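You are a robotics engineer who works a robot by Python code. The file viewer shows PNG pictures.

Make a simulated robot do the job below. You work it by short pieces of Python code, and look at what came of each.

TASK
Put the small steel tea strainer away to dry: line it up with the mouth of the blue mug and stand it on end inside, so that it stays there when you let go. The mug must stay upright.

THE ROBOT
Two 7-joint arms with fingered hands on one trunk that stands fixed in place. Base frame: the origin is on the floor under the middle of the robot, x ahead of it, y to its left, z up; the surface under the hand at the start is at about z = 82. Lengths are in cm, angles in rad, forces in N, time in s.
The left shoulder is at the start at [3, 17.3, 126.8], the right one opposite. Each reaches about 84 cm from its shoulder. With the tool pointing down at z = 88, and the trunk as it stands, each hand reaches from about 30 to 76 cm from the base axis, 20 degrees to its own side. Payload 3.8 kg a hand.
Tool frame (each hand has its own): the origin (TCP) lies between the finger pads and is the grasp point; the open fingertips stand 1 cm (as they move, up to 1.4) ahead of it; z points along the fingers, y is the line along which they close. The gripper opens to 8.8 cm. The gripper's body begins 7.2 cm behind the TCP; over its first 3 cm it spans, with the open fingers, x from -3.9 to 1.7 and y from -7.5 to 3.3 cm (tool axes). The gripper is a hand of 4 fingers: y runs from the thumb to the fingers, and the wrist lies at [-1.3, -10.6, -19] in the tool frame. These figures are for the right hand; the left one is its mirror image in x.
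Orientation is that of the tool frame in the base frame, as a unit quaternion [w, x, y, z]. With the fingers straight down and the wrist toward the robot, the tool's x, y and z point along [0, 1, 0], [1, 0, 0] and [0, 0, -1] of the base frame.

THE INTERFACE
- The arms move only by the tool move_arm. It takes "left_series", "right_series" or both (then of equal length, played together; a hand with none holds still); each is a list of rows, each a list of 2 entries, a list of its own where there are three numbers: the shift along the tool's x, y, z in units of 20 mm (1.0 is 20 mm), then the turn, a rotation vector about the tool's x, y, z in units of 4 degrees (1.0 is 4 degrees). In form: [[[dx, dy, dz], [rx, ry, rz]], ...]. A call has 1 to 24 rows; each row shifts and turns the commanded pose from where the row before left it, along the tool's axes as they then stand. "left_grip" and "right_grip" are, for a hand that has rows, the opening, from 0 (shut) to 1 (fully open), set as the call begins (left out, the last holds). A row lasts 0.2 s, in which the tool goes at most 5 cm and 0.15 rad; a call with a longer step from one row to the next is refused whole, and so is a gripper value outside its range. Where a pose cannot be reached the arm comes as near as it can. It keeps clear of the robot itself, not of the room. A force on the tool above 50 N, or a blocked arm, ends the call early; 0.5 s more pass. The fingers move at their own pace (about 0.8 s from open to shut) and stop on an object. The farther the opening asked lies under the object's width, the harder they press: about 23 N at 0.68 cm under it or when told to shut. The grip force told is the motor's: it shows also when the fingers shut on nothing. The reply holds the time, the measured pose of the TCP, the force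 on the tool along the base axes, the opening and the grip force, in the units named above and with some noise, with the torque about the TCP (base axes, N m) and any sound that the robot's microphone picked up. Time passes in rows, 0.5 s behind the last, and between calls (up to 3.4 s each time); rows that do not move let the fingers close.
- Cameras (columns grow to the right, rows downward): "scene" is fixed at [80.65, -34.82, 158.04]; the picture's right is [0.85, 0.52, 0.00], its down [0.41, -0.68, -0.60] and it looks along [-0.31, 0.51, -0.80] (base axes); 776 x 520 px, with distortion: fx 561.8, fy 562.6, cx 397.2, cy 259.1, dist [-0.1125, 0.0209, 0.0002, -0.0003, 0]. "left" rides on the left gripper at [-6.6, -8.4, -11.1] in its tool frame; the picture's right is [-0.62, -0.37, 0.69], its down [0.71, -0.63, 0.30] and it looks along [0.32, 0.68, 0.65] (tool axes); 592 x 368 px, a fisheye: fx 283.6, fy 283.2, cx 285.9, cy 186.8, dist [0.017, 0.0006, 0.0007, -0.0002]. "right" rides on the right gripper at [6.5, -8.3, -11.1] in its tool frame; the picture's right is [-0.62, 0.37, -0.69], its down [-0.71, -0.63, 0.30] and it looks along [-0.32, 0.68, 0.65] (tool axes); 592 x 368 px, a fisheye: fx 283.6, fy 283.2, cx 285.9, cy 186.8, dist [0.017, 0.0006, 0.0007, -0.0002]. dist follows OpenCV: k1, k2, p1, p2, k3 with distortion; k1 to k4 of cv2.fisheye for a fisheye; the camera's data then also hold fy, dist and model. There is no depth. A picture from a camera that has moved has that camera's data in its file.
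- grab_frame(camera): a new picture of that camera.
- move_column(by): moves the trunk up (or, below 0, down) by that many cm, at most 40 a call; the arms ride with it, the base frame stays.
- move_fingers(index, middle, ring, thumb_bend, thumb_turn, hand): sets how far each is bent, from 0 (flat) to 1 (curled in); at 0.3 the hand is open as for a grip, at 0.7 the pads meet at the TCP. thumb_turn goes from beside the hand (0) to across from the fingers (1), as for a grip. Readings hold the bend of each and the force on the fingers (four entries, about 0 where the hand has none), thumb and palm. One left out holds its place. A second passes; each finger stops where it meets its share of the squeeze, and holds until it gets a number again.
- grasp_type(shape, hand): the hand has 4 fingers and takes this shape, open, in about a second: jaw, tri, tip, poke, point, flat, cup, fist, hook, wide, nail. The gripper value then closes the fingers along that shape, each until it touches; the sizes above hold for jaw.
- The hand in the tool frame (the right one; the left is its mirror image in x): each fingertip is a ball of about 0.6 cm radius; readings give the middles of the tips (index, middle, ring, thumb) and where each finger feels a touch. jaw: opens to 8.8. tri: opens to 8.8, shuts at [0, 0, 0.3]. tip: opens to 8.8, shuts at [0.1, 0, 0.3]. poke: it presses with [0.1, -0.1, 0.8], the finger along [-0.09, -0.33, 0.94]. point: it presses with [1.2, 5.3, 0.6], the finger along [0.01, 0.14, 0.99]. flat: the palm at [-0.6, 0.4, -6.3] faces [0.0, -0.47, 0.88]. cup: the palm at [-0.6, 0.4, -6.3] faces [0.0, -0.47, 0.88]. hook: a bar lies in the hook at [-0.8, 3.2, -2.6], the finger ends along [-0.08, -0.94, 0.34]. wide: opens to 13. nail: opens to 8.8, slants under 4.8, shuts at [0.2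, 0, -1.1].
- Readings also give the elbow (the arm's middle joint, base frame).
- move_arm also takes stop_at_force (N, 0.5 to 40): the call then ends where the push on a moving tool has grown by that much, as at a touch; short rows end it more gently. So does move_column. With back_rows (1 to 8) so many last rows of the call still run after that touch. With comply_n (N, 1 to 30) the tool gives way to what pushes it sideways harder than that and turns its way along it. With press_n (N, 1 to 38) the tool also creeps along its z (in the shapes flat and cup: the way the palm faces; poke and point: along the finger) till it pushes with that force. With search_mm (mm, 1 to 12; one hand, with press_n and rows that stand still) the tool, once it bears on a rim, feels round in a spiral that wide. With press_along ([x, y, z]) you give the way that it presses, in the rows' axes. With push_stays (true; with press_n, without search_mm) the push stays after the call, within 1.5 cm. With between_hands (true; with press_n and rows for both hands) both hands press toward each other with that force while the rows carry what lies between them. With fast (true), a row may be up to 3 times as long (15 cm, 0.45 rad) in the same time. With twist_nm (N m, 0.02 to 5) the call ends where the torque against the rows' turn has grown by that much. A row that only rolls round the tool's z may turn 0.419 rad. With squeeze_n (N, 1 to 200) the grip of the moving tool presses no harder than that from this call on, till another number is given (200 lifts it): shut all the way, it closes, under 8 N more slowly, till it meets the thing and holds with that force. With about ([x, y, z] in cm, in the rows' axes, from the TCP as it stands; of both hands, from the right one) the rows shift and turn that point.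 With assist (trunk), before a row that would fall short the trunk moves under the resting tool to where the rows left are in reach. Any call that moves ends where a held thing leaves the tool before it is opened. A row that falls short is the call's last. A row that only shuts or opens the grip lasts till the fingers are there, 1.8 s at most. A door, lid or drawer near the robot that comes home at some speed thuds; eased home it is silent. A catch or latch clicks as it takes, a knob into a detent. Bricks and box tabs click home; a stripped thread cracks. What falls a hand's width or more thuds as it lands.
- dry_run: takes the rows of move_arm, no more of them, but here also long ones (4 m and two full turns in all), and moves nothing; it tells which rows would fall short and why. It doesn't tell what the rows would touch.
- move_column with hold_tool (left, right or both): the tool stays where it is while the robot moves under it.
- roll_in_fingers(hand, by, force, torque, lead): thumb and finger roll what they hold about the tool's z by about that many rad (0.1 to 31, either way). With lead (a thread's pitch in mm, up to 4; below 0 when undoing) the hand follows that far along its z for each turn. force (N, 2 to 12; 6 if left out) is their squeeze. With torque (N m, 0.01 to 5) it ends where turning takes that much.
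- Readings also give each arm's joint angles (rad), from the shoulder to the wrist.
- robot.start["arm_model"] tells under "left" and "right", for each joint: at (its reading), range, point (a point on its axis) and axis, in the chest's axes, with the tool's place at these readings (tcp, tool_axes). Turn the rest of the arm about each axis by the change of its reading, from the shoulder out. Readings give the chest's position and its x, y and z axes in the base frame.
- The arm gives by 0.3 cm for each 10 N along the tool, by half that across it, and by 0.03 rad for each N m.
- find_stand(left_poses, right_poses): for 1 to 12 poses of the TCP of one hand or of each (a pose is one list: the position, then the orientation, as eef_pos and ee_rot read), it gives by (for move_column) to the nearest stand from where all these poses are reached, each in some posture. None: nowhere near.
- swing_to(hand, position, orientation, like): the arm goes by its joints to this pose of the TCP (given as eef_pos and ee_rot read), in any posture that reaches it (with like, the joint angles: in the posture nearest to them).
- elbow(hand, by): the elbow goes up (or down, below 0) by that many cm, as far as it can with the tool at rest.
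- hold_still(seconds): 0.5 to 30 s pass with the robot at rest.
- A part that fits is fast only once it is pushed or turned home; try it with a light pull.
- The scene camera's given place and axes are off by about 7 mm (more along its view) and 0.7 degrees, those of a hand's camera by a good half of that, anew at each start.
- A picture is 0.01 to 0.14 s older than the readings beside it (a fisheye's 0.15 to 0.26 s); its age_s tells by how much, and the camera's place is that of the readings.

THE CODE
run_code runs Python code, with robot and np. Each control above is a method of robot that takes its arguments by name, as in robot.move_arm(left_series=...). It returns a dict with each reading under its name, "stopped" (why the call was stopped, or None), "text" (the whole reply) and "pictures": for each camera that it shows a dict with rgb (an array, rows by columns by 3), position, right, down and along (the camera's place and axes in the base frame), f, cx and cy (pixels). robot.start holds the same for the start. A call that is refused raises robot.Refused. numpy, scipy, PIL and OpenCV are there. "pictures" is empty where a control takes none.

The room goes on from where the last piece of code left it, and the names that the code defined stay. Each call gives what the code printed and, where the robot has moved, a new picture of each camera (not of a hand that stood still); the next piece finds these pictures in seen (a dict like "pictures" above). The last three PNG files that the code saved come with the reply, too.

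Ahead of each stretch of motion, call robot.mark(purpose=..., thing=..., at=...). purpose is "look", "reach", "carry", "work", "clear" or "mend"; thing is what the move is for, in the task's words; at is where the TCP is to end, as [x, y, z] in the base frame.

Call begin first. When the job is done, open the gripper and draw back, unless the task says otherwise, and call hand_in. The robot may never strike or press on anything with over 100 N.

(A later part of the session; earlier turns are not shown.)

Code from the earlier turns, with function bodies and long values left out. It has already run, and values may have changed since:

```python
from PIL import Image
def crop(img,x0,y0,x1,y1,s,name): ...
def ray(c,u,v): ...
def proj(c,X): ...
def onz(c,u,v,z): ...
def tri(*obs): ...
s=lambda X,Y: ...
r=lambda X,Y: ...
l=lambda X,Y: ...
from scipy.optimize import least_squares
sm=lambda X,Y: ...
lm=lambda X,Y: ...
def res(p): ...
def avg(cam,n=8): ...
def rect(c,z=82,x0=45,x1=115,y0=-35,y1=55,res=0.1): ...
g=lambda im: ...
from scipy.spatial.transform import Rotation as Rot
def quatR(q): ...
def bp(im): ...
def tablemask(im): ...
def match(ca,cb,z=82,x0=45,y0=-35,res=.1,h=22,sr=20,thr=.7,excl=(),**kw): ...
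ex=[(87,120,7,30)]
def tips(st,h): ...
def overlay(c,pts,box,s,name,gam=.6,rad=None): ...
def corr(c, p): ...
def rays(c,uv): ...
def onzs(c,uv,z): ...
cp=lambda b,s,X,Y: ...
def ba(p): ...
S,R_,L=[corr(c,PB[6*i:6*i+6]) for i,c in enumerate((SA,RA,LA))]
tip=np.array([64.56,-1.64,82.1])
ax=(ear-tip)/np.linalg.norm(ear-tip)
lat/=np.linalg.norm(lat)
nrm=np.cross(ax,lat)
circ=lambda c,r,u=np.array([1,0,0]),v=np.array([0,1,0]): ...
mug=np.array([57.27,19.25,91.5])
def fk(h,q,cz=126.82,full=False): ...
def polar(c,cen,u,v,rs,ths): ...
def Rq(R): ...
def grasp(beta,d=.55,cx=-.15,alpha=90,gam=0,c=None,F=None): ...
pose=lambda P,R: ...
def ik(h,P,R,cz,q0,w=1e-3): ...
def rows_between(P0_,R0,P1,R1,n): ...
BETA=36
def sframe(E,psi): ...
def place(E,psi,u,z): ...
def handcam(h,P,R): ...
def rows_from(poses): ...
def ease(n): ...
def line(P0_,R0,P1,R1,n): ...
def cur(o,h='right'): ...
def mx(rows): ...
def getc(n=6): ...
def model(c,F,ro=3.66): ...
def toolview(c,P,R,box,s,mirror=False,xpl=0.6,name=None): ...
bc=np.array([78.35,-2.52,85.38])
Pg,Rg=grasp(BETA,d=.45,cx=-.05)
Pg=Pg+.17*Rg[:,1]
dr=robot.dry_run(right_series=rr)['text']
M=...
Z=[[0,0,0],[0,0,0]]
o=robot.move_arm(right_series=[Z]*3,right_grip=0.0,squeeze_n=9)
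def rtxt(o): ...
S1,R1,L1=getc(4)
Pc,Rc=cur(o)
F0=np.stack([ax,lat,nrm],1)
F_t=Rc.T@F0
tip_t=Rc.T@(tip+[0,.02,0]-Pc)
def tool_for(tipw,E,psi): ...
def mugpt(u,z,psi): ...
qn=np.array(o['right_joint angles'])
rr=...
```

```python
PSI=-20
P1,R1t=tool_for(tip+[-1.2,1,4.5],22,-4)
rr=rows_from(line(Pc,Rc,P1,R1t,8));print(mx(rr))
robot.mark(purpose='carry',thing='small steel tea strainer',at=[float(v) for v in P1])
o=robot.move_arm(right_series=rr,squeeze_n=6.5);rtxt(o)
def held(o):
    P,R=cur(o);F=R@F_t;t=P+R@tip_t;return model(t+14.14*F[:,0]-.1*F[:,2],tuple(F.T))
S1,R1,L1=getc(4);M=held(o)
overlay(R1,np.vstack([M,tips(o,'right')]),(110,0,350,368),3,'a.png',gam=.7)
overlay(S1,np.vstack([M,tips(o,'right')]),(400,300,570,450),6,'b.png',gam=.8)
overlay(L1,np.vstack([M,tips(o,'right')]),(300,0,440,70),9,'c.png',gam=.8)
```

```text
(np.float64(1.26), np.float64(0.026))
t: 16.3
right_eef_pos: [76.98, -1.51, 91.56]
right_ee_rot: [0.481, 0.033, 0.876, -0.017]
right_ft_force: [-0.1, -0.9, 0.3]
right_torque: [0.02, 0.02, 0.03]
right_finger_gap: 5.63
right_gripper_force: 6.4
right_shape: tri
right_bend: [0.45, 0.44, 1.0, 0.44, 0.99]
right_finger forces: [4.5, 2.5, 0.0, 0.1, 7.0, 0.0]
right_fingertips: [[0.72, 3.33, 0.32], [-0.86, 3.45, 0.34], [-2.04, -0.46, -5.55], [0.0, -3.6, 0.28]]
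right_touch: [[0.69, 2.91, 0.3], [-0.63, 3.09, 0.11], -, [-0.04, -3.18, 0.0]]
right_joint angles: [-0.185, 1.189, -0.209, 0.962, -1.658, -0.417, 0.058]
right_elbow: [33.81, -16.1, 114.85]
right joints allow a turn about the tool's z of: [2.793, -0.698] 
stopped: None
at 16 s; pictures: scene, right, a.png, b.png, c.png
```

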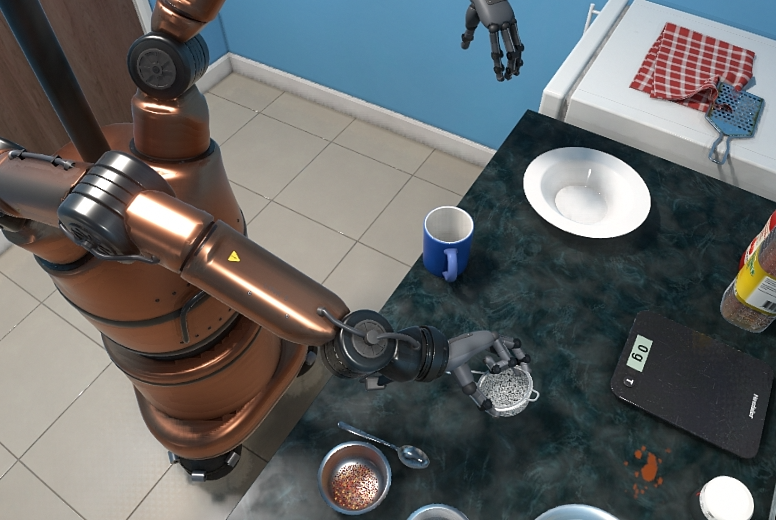

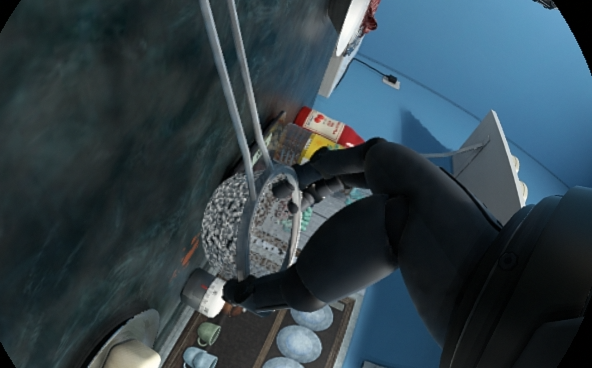

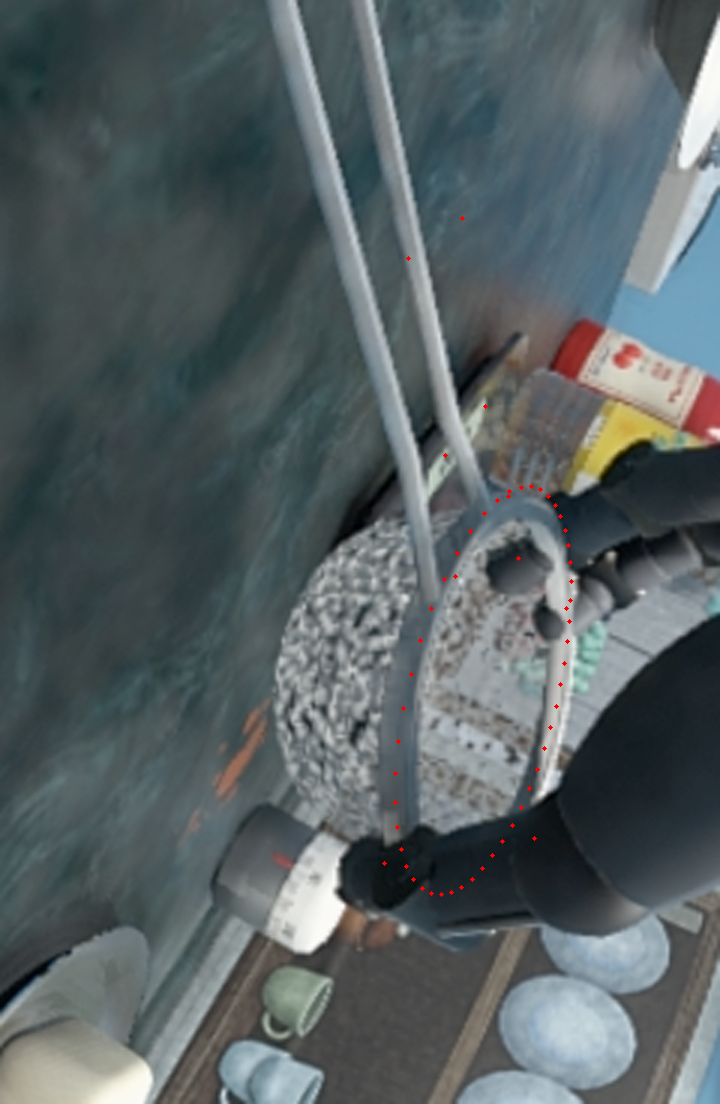

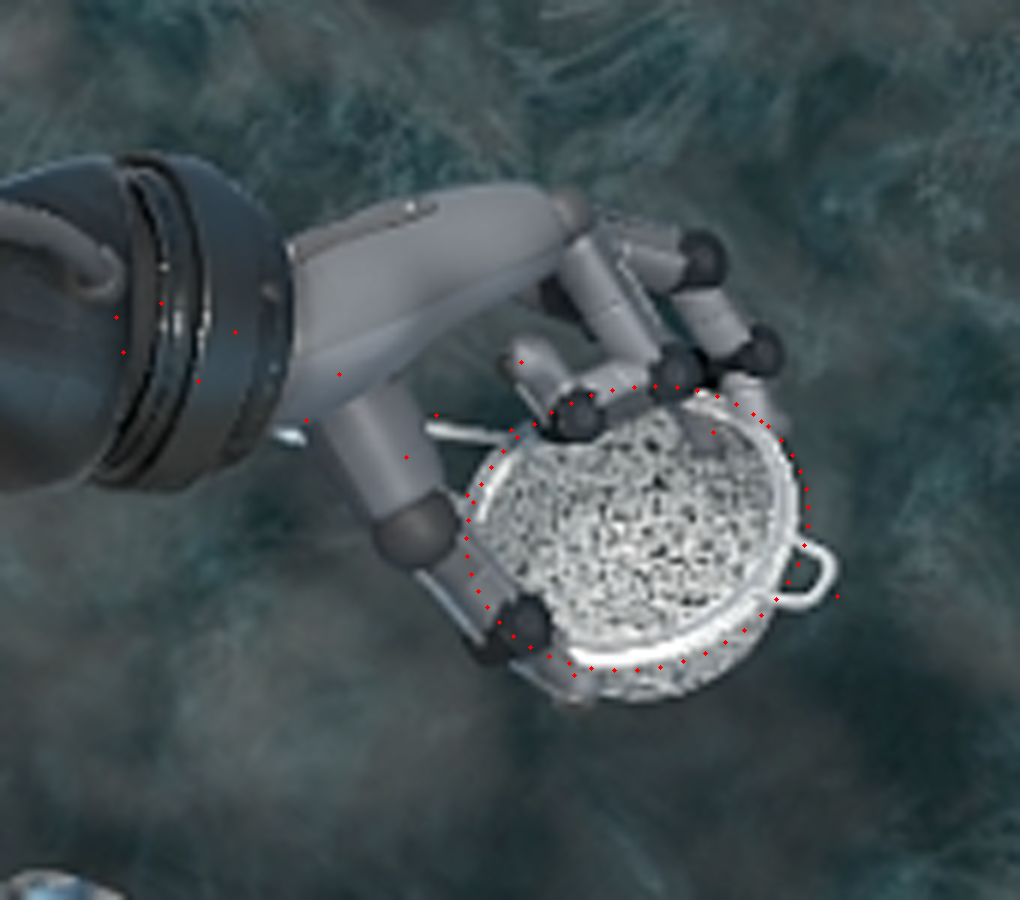

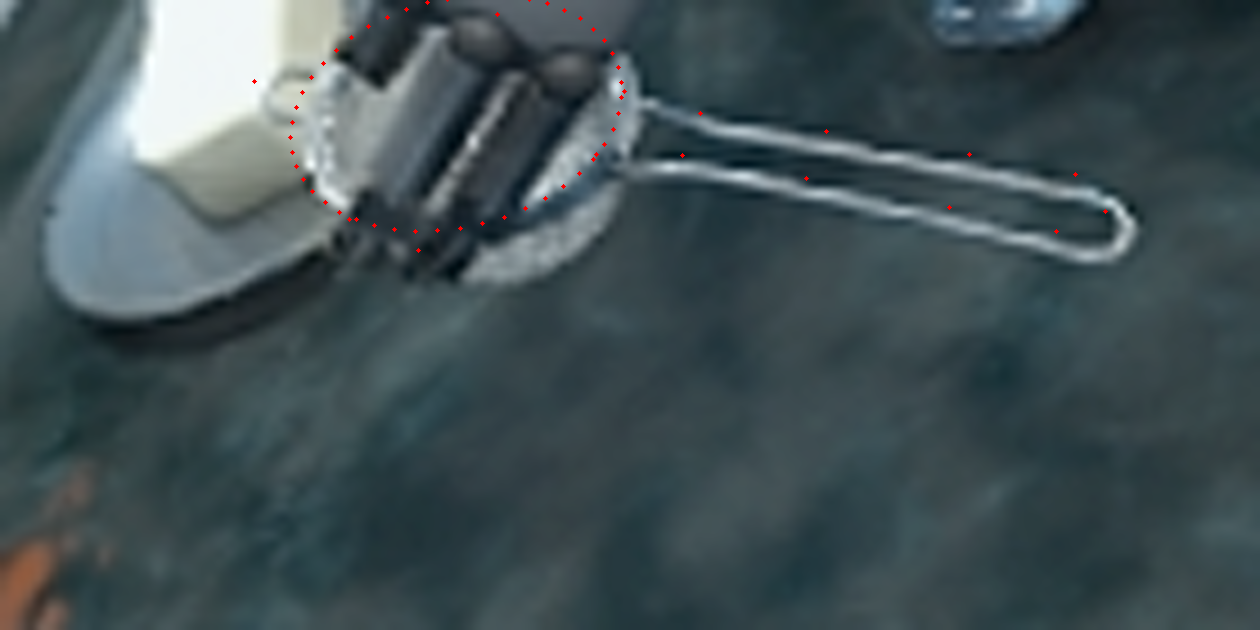

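```python
from scipy.interpolate import CubicSpline
Pc,Rc=cur(o)
Ry=Rot.from_rotvec([0,-np.radians(3.5),0]).as_matrix()
c_t=tip_t+14.14*F_t[:,0]
F_t=Ry@F_t;tip_t=c_t-14.2*F_t[:,0]
t0=Pc+Rc@tip_t;a0=(Rc@F_t)[:,0];E0=np.degrees(np.arcsin(a0[2]));ps0=np.degrees(np.arctan2(a0[1],a0[0]));print(t0,E0,ps0)
K=np.array([[*t0,E0,ps0],[60.5,7,93.3,57,-11],[*mugpt(0,94.5,PSI),90,PSI]])
cs=CubicSpline([0,.5,1],K)
poses=[tool_for(k[:3],k[3],k[4]) for k in cs(ease(20))];poses[0]=(Pc,Rc)
for k,(P,R) in list(zip(cs(ease(20)),poses))[::2]: print(k.round(1),P.round(1),(P+R@[6.5,-8.3,-11.1]).round(1))
rr=rows_from(poses);print(mx(rr))
dr=robot.dry_run(right_series=rr)['text'];print(dr)
if 'fall short' not in dr:
    robot.mark(purpose='carry',thing='small steel tea strainer',at=[float(v) for v in poses[-1][0]])
    o=robot.move_arm(right_series=rr);rtxt(o)
    S1,R1,L1=getc(6);M=np.vstack([held(o),circ(mug,3.55)])
    overlay(R1,M,(0,0,400,368),3,'a.png',gam=.7)
    overlay(S1,M,(380,80,520,290),6,'b.png',gam=.8)
    overlay(L1,M,(350,0,510,175),6,'c.png',gam=.8)
```

```text
[63.75203965 -0.53675225 85.86459335] 24.999356110199813 -4.3749175630338675
[63.8 -0.5 85.9 25.  -4.4] [77.  -1.5 91.6] [63.5 -8.8 92. ]
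[63.5 -0.2 86.6 27.3 -4.8] [76.5 -1.2 92.8] [63.  -8.4 92.8]
[63.1  0.7 88.  31.7 -5.6] [75.5 -0.5 95.2] [61.9 -7.5 94.1]
[62.4  2.1 89.8 38.5 -6.9] [73.9  0.7 98.4] [60.4 -6.  95.9]
[61.5  4.2 91.7 47.2 -8.7] [ 71.5   2.7 102. ] [58.3 -3.7 97.6]
[ 60.5   7.   93.3  57.  -11. ] [ 68.6   5.5 105.2] [56.1 -0.6 98.7]
[ 59.5  10.2  94.3  66.9 -13.5] [ 65.4   8.9 107.4] [53.9  3.1 99.2]
[ 58.6  13.5  94.8  75.8 -15.9] [ 62.5  12.4 108.6] [52.   6.7 99. ]
[ 58.   16.2  94.8  82.9 -17.9] [ 60.1  15.6 109. ] [50.7  9.9 98.4]
[ 57.5  18.2  94.6  87.6 -19.3] [ 58.5  17.9 109. ] [49.8 12.1 97.8]
[ 57.3  19.2  94.5  90.  -20. ] [ 57.7  19.1 108.9] [49.4 13.3 97.5]
(np.float64(2.6), np.float64(0.09))
every row is in reach
right fingertips at the last pose, as now bent (base frame): [[59.2, 21.9, 108.4], [58.5, 22.3, 109.7], [51.9, 20.6, 107.6], [56.5, 15.6, 109.0]]
t: 20.7
right_eef_pos: [57.55, 19.13, 108.82]
right_ee_rot: [0.864, 0.082, 0.473, -0.151]
right_ft_force: [-0.3, -0.3, 0.4]
right_torque: [0.03, 0.01, 0.0]
right_finger_gap: 5.62
right_gripper_force: 6.7
right_shape: tri
right_bend: [0.45, 0.45, 1.0, 0.44, 0.99]
right_finger forces: [4.2, 2.3, 0.0, 0.1, 6.4, 0.0]
right_fingertips: [[0.72, 3.33, 0.32], [-0.86, 3.45, 0.34], [-2.04, -0.46, -5.55], [0.0, -3.6, 0.28]]
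right_touch: [[0.76, 2.85, 0.31], [-0.63, 3.03, 0.26], -, [0.01, -3.17, -0.14]]
right_joint angles: [-1.016, 1.21, -0.464, 1.62, 0.424, -1.381, -2.011]
right_elbow: [20.69, 4.13, 121.46]
right joints allow a turn about the tool's z of: [1.571, -0.873] 
stopped: None
at 21 s; pictures: scene, right, a.png, b.png, c.png
```

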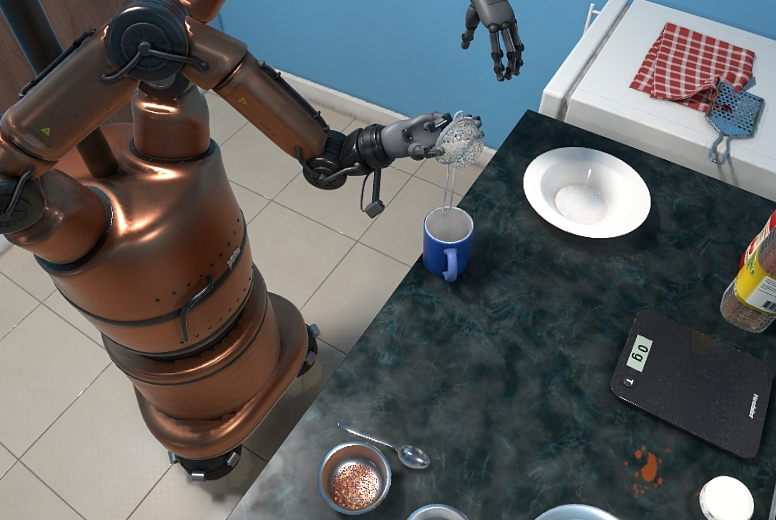

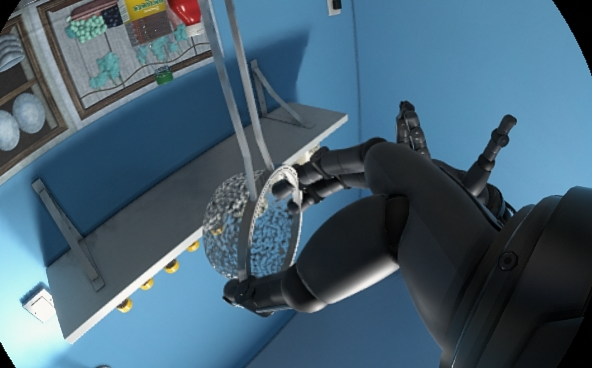

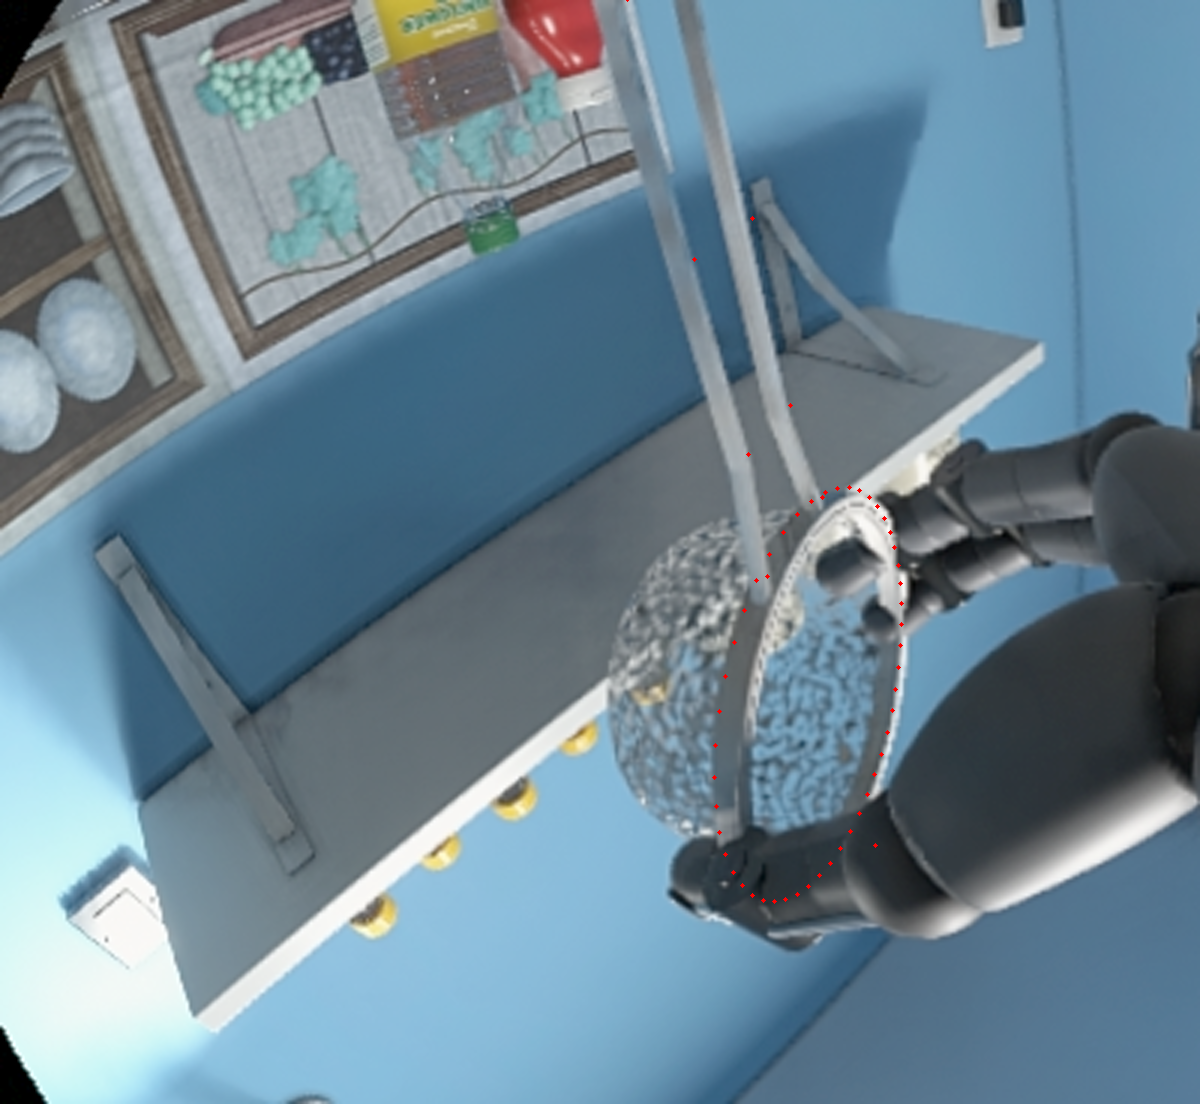

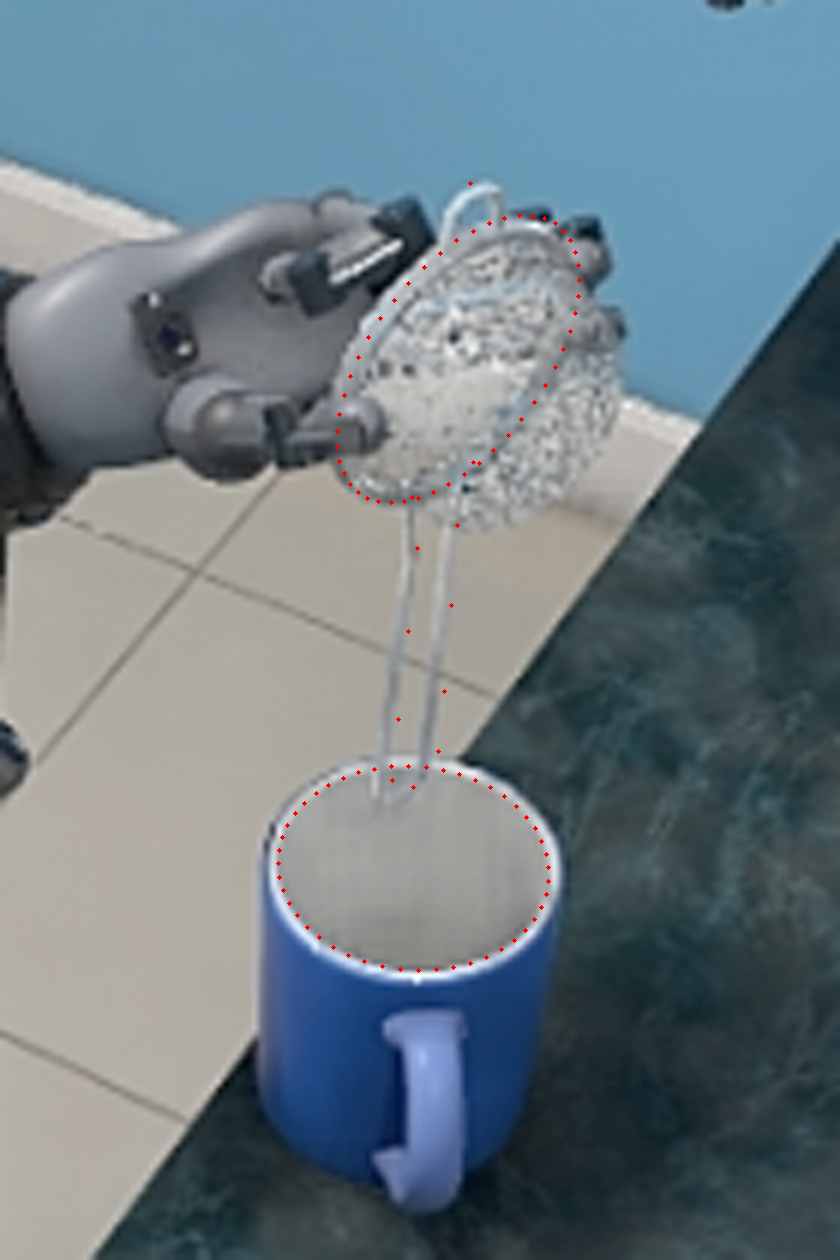

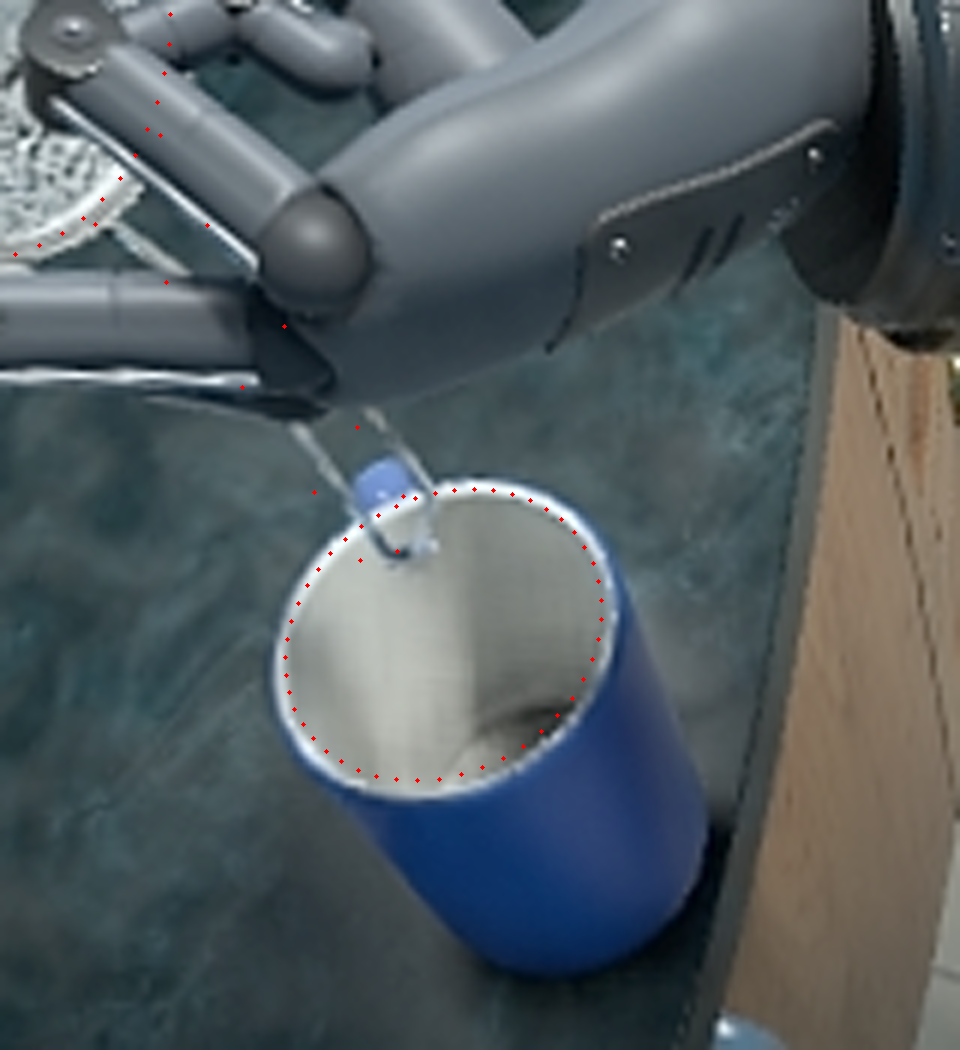

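```python
S2,R2,L2=getc(12)
# refine left camera (second pose) against the scene camera on the counter's texture and the mug's rim
M2=match(S,L2,z=81.97,excl=ex,thr=.7)
print(len(M2[2]),np.median(M2[2][:,2:4]-M2[2][:,:2],0),np.std(M2[2][:,2:4]-M2[2][:,:2],0))
def r2(p):
    c=corr(L2,p);return np.r_[((onzs(S,M2[0],81.97)-onzs(c,M2[1],81.97))[:,:2]/.08).ravel(),p[:3]/.1,p[3:]/.002]
f=least_squares(r2,np.zeros(6),loss='soft_l1',x_scale=[1,1,1,.01,.01,.01]);PL2=f.x;print(PL2.round(4),np.median(abs(f.fun)))
L2c=corr(L2,PL2)
overlay(L2c,circ(mug,3.55),(385,55,475,145),11,'a.png',gam=1)
overlay(S2,circ(mug,3.55),(415,100,495,250),8,'b.png',gam=1.6)
overlay(L2c,tips(o,'right'),(250,0,420,110),7,'c.png',gam=.9)
```

```text
123 [-0.08003998  0.12180023] [0.18692111 0.0782797 ]
[-0.0235 -0.1778  0.1022 -0.0007  0.0004  0.0003] 0.14450548857343204
at 21 s; pictures: a.png, b.png, c.png
```

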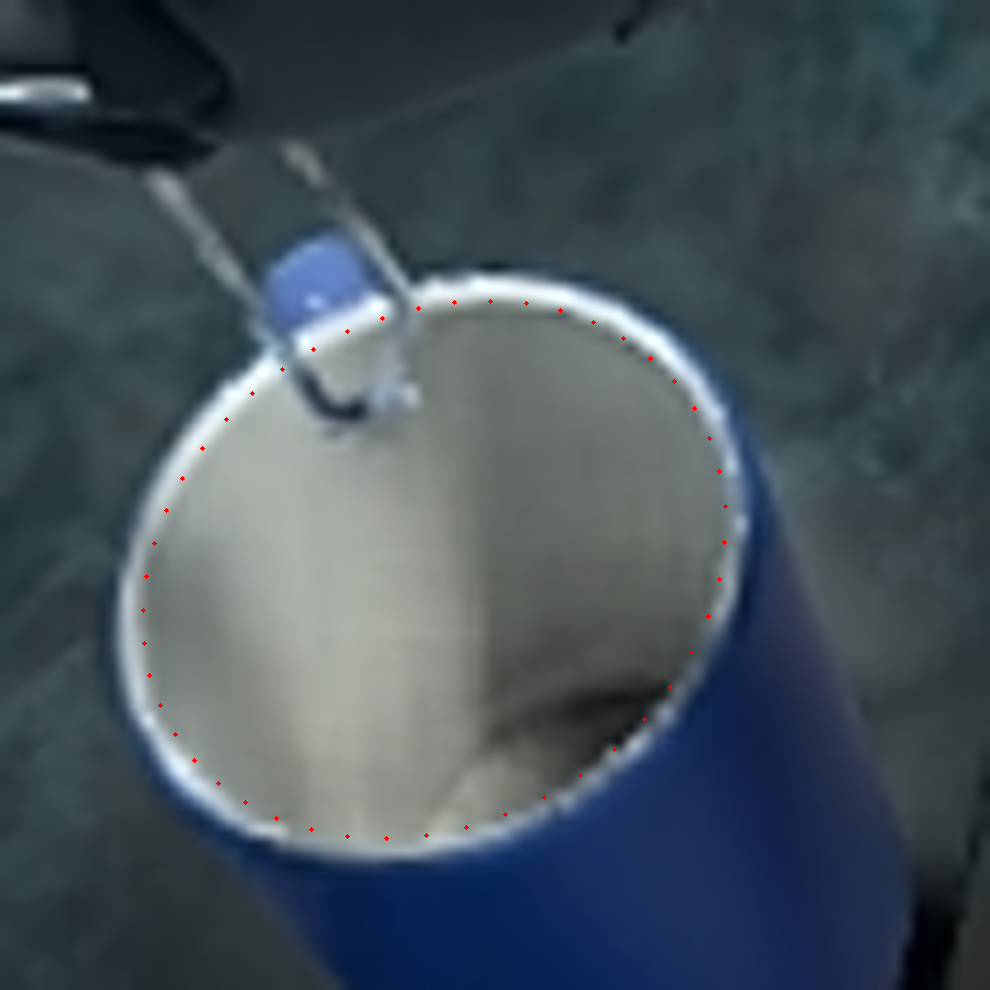

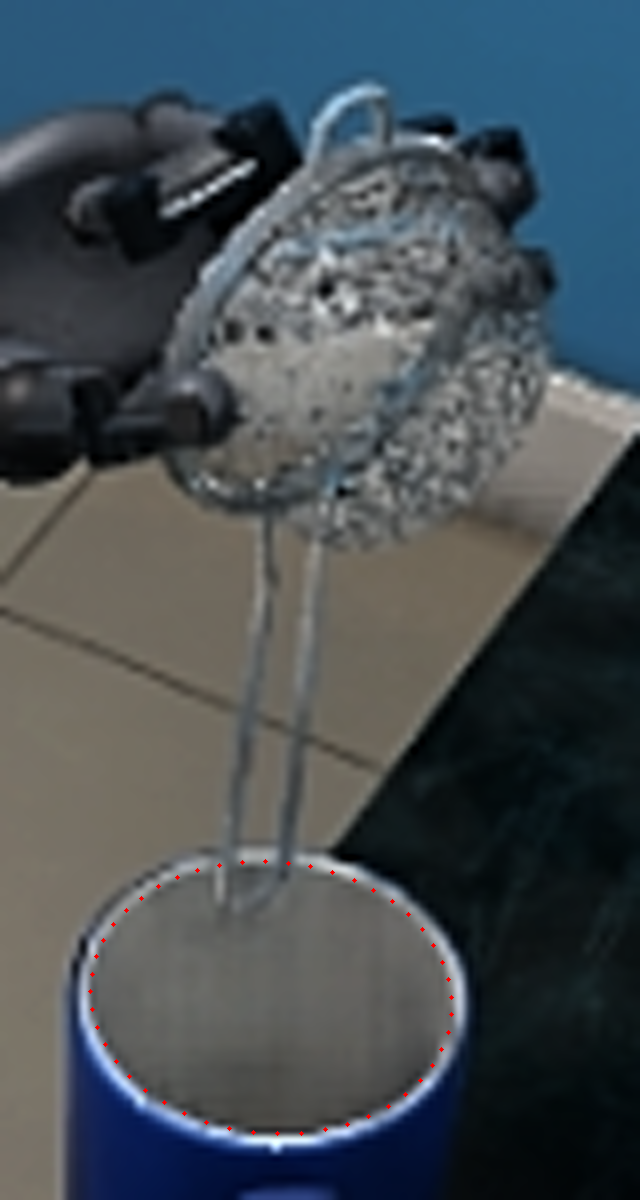

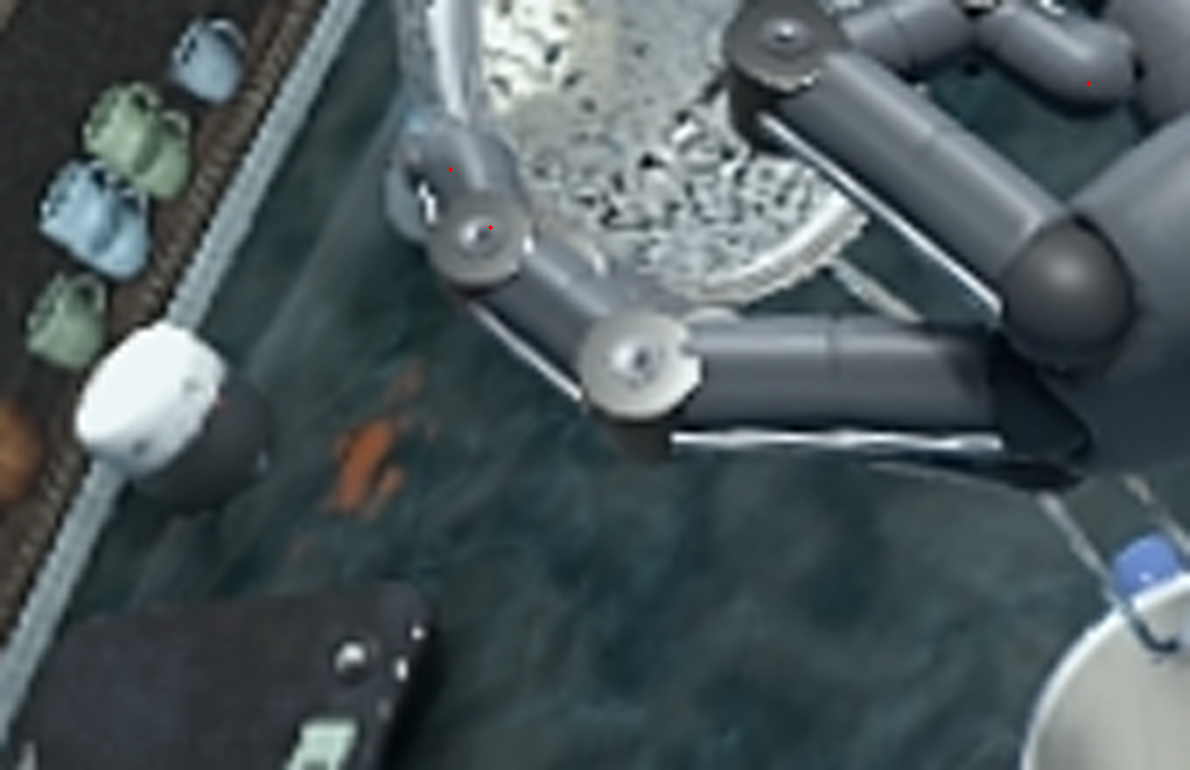

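View /workdir/runs/start0/b.png

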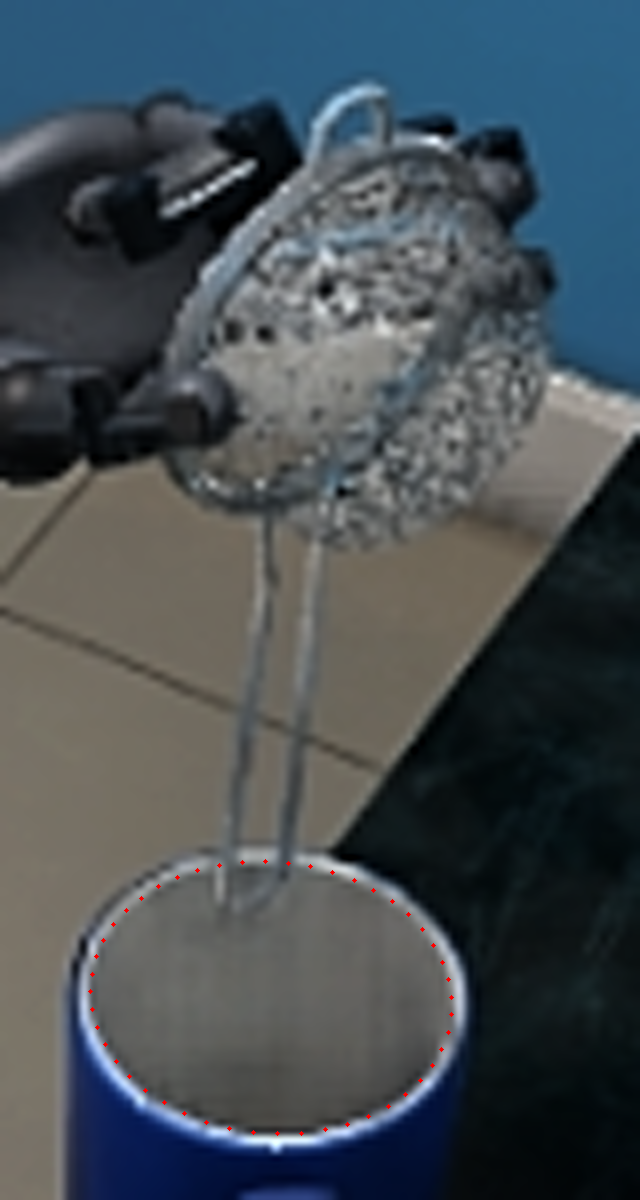

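```python
ss=np.linspace(0,1,200)
def wire(sg):
    a=np.linspace(0,np.pi/2,30);p=[np.c_[.8-.8*np.cos(a),sg*.78*np.sin(a)]]
    p.append(np.c_[.8+7.9*ss,sg*(.78-.15*ss)]);p.append(np.c_[8.7+1.9*ss,sg*(.63+.33*ss)])
    p=np.vstack(p);return np.c_[p,np.zeros(len(p))]
WP,WM=wire(1),wire(-1)
a_=np.linspace(0,2*np.pi,400);RING=np.c_[14.17+3.58*np.cos(a_),3.58*np.sin(a_),np.full(400,-.02)]
def fitpose(curves,points,t0,F0_):
    def r(p):
        F=F0_@Rot.from_rotvec(p[3:]).as_matrix();t=t0+p[:3];out=[]
        for c,C,uvs,sg in curves:
            q=proj(c,t+C@F.T)
            for uv in uvs:
                d=np.linalg.norm(q-uv,axis=1);i=min(max(d.argmin(),1),len(q)-2);e=q[i+1]-q[i-1];e/=np.linalg.norm(e)+1e-9
                w=np.array(uv)-q[i];out.append((e[0]*w[1]-e[1]*w[0])/sg)
        for c,X,uv,sg in points: out+=list((proj(c,t+F@X)[0]-uv)/sg)
        return np.array(out)
    f=least_squares(r,np.zeros(6),x_scale=[1,1,1,.1,.1,.1],diff_step=None)
    return t0+f.x[:3],F0_@Rot.from_rotvec(f.x[3:]).as_matrix(),f.fun
cs_=lambda *P:[cp((415,100),8,*p) for p in P];cl_=lambda *P:[cp((385,55),11,*p) for p in P];cr_=lambda *P:[cp((0,0),3,*p) for p in P]
curves=[(S2,WM,cs_((268,525),(262,620),(245,740),(232,840)),.5),(S2,WP,cs_((318,560),(308,660),(296,760),(286,860)),.5),
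(L2c,WP,cl_((160,183),(225,262),(285,355)),.6),(L2c,WM,cl_((297,155),(365,235),(408,300)),.6),
(R2,WM,cr_((615,10),(680,260),(738,460)),3),(R2,WP,cr_((688,10),(738,220),(778,420)),3),
(S2,RING,cs_((205,300),(260,225),(185,470),(240,497),(395,400),(460,310),(420,148)),1)]
points=[(S2,[0,0,0],cs_((243,912))[0],.8),(L2c,[0,0,0],cl_((372,405))[0],.8),(S2,[18.95,0,0],cs_((355,92))[0],1),(R2,[10.6,-.96,0],cr_((760,595))[0],3),(R2,[10.6,.96,0],cr_((815,502))[0],3)]
Pc,Rc=cur(o)
tw,Fw,fun=fitpose(curves,points,Pc+Rc@tip_t,Rc@F_t)
print(tw.round(2),Fw.round(3),fun.round(1));print('tool',(Rc.T@(tw-Pc)).round(2),(Rc.T@Fw).round(3),'ring c',(Rc.T@(tw+14.17*Fw[:,0]-Pc)).round(2))
MM=np.vstack([WP[::12],WM[::12],RING[::10],[[18.95,0,0]]]);M=tw+MM@Fw.T
a=overlay(S2,M,(415,100,495,250),6,None,gam=1.4);b=overlay(R2,M,(170,0,330,300),3,None,gam=.8);c=overlay(L2c,M,(300,0,450,150),6,None,gam=.9)
Image.fromarray(np.hstack([a,b,c])).save('a.png')
# inner floor of the mug, from the first left picture
fl=[cp((395,110),8,*p) for p in [(335,640),(355,565),(400,510),(470,478),(560,475),(620,495)]]
for r_ in (3.2,3.4,3.6):
    print(r_,[round(least_squares(lambda z:np.linalg.norm(onz(L,*u,z[0])[:2]-mug[:2])-r_,[82.5]).x[0],2) for u in fl])
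```

```text
[56.8  18.79 94.26] [[ 0.02   0.346 -0.938]
 [ 0.029  0.938  0.346]
 [ 0.999 -0.034  0.009]] [ 0.9  0.1  0.3  0.7 -0.3  0.3  0.4  1.   0.3  1.1  0.2  0.1  1.1  1.2
 -0.6 -0.2 -0.1  0.4 -0.1  0.7  0.   0.1  1.3  1.4  1.1  0.2  1.4  0.7
 -1.1  1.6 -2.1  0.3  0.1 -0.1 -1.1 -0.1 -0.3]
tool [11.94 -0.56 -8.35] [[-0.837  0.032 -0.546]
 [ 0.033  0.999  0.008]
 [ 0.546 -0.011 -0.837]] ring c [ 0.08 -0.09 -0.6 ]
3.2 [np.float64(83.24), np.float64(83.49), np.float64(83.49), np.float64(83.22), np.float64(83.07), np.float64(83.3)]
3.4 [np.float64(82.63), np.float64(83.02), np.float64(83.07), np.float64(82.78), np.float64(82.5), np.float64(82.47)]
3.6 [np.float64(82.04), np.float64(82.56), np.float64(82.64), np.float64(82.34), np.float64(81.95), np.float64(81.72)]
at 21 s; pictures: a.png
```

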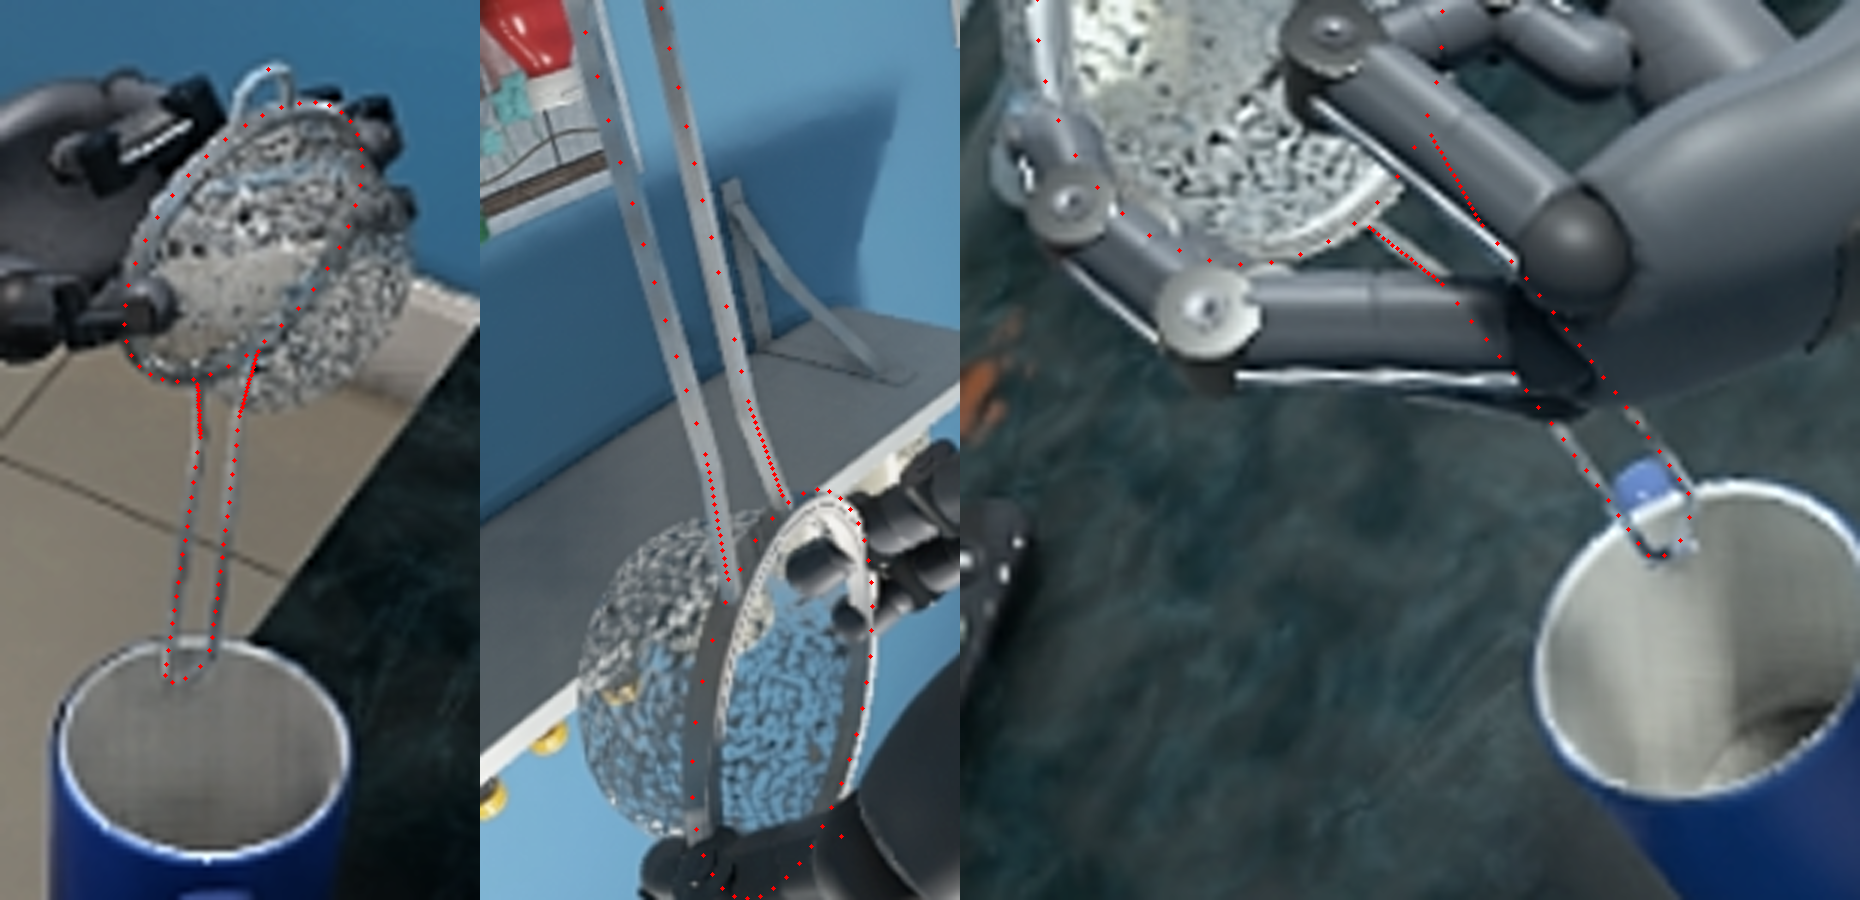

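View /workdir/runs/start0/a.png

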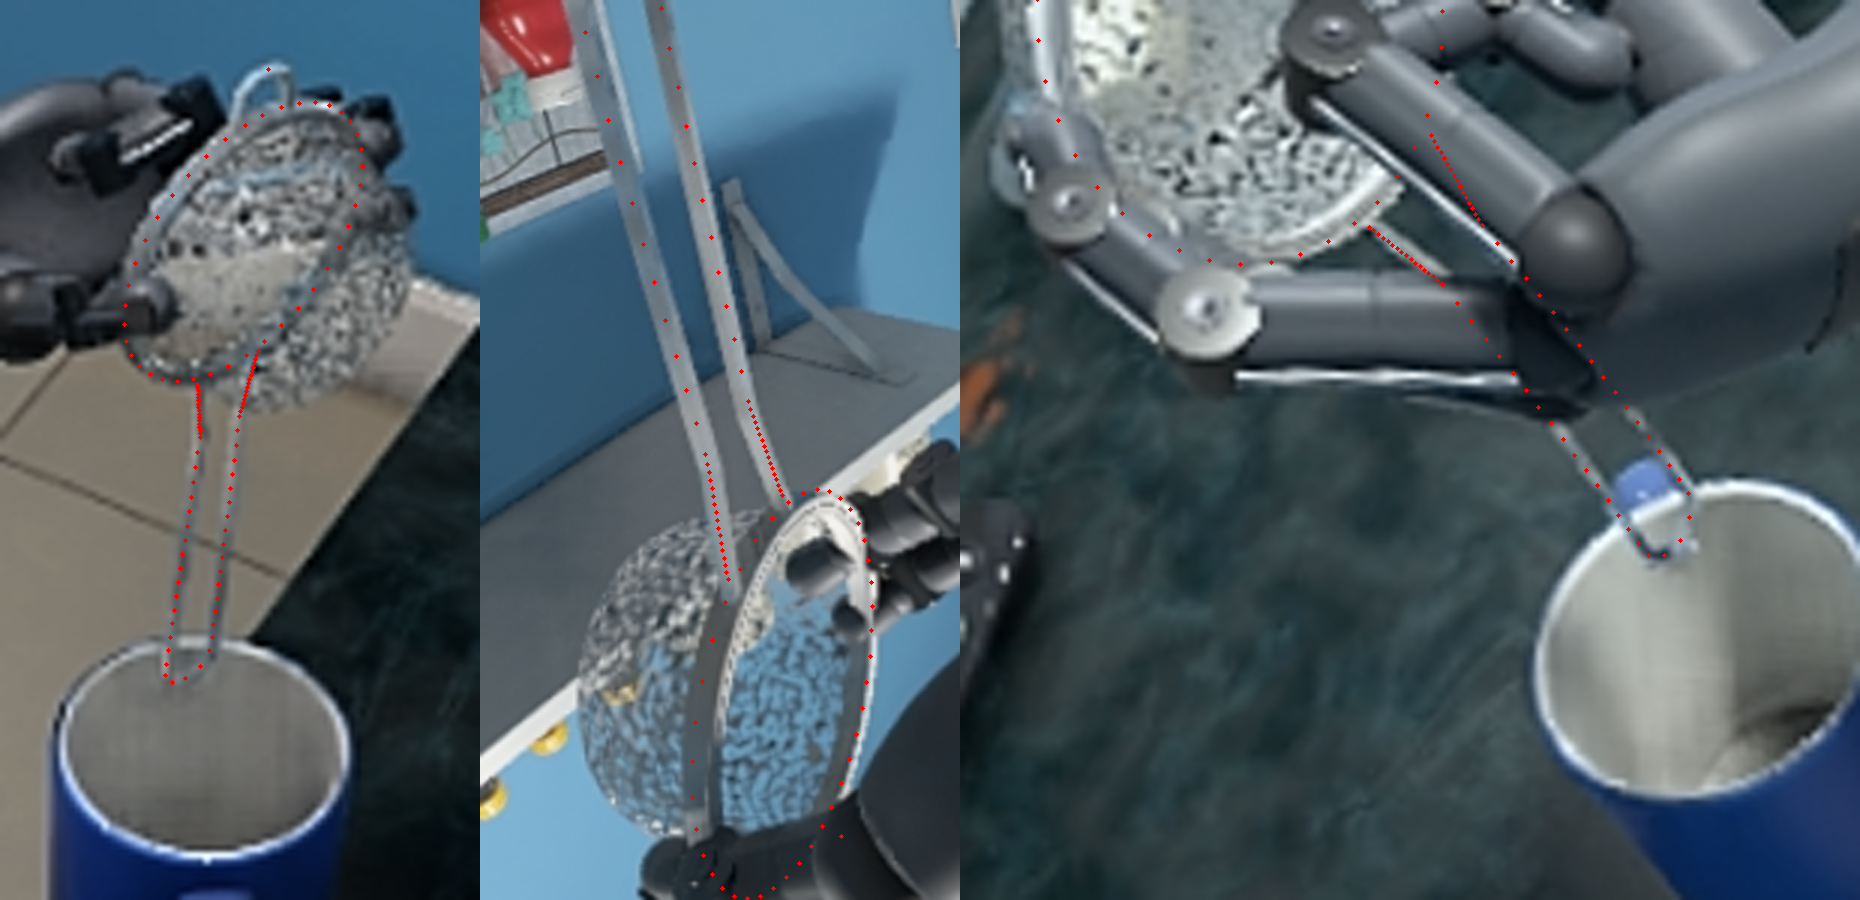

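```python
F_t=Rc.T@Fw;tip_t=Rc.T@(tw-Pc)
EF=103
P1,R1t=tool_for(mugpt(-1.05,83.9,PSI),EF,PSI)
rv=Rot.from_matrix(Rc.T@R1t).as_rotvec();t1=mugpt(-1.05,83.9,PSI)
poses=[]
for t in ease(15):
    R=Rc@Rot.from_rotvec(rv*t).as_matrix();poses.append((tw+(t1-tw)*t-R@tip_t,R))
rr=rows_from(poses);print(mx(rr),P1,(P1+R1t@[6.5,-8.3,-11.1]).round(1))
dr=robot.dry_run(right_series=rr)['text'];print(dr)
def show(o,n=6,t=None,F=None):
    global S2,R2,L2c
    S2,R2,L2=getc(n);L2c=corr(L2,PL2);P,R=cur(o)
    if t is None: t,F=P+R@tip_t,R@F_t
    M=np.vstack([t+MM@F.T,circ(mug,3.58)]);print('tip',t.round(2),'axis',F[:,0].round(3))
    overlay(S2,M,(385,150,505,295),7,'a.png',gam=1);overlay(R2,M,(100,0,400,368),3,'b.png',gam=.8);overlay(L2c,M,(360,20,510,175),6,'c.png',gam=.9)
if 'fall short' not in dr:
    robot.mark(purpose='carry',thing='small steel tea strainer',at=[float(v) for v in P1])
    o=robot.move_arm(right_series=rr,stop_at_force=3);rtxt(o);show(o)
```

```text
(np.float64(1.18), np.float64(0.025)) [53.65234299 20.65469178 98.20293228] [48.2 14.2 85.4]
every row is in reach
right fingertips at the last pose, as now bent (base frame): [[55.4, 23.4, 98.1], [54.4, 23.8, 99.1], [48.5, 22.0, 95.7], [52.7, 17.1, 98.3]]
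t: 25.9
right_eef_pos: [53.73, 20.58, 98.18]
right_ee_rot: [0.916, 0.074, 0.364, -0.151]
right_ft_force: [0.8, -0.1, 0.2]
right_torque: [0.01, -0.01, 0.01]
right_finger_gap: 5.59
right_gripper_force: 6.7
right_shape: tri
right_bend: [0.45, 0.45, 1.0, 0.44, 0.99]
right_finger forces: [4.3, 2.5, 0.0, 0.1, 6.6, 0.1]
right_fingertips: [[0.72, 3.33, 0.32], [-0.66, 3.37, 0.32], [-2.04, -0.46, -5.55], [0.07, -3.64, 0.28]]
right_touch: [[0.67, 2.87, 0.32], [-0.6, 3.15, 0.16], -, [0.04, -3.18, -0.1]]
right_joint angles: [-0.969, 1.588, -0.457, 1.442, 0.468, -1.738, -2.056]
right_elbow: [22.53, 7.79, 110.36]
right joints allow a turn about the tool's z of: [1.047, -0.873] 
stopped: None
tip [56.4  19.44 83.89] axis [-0.214  0.083  0.973]
at 26 s; pictures: scene, right, a.png, b.png, c.png
```

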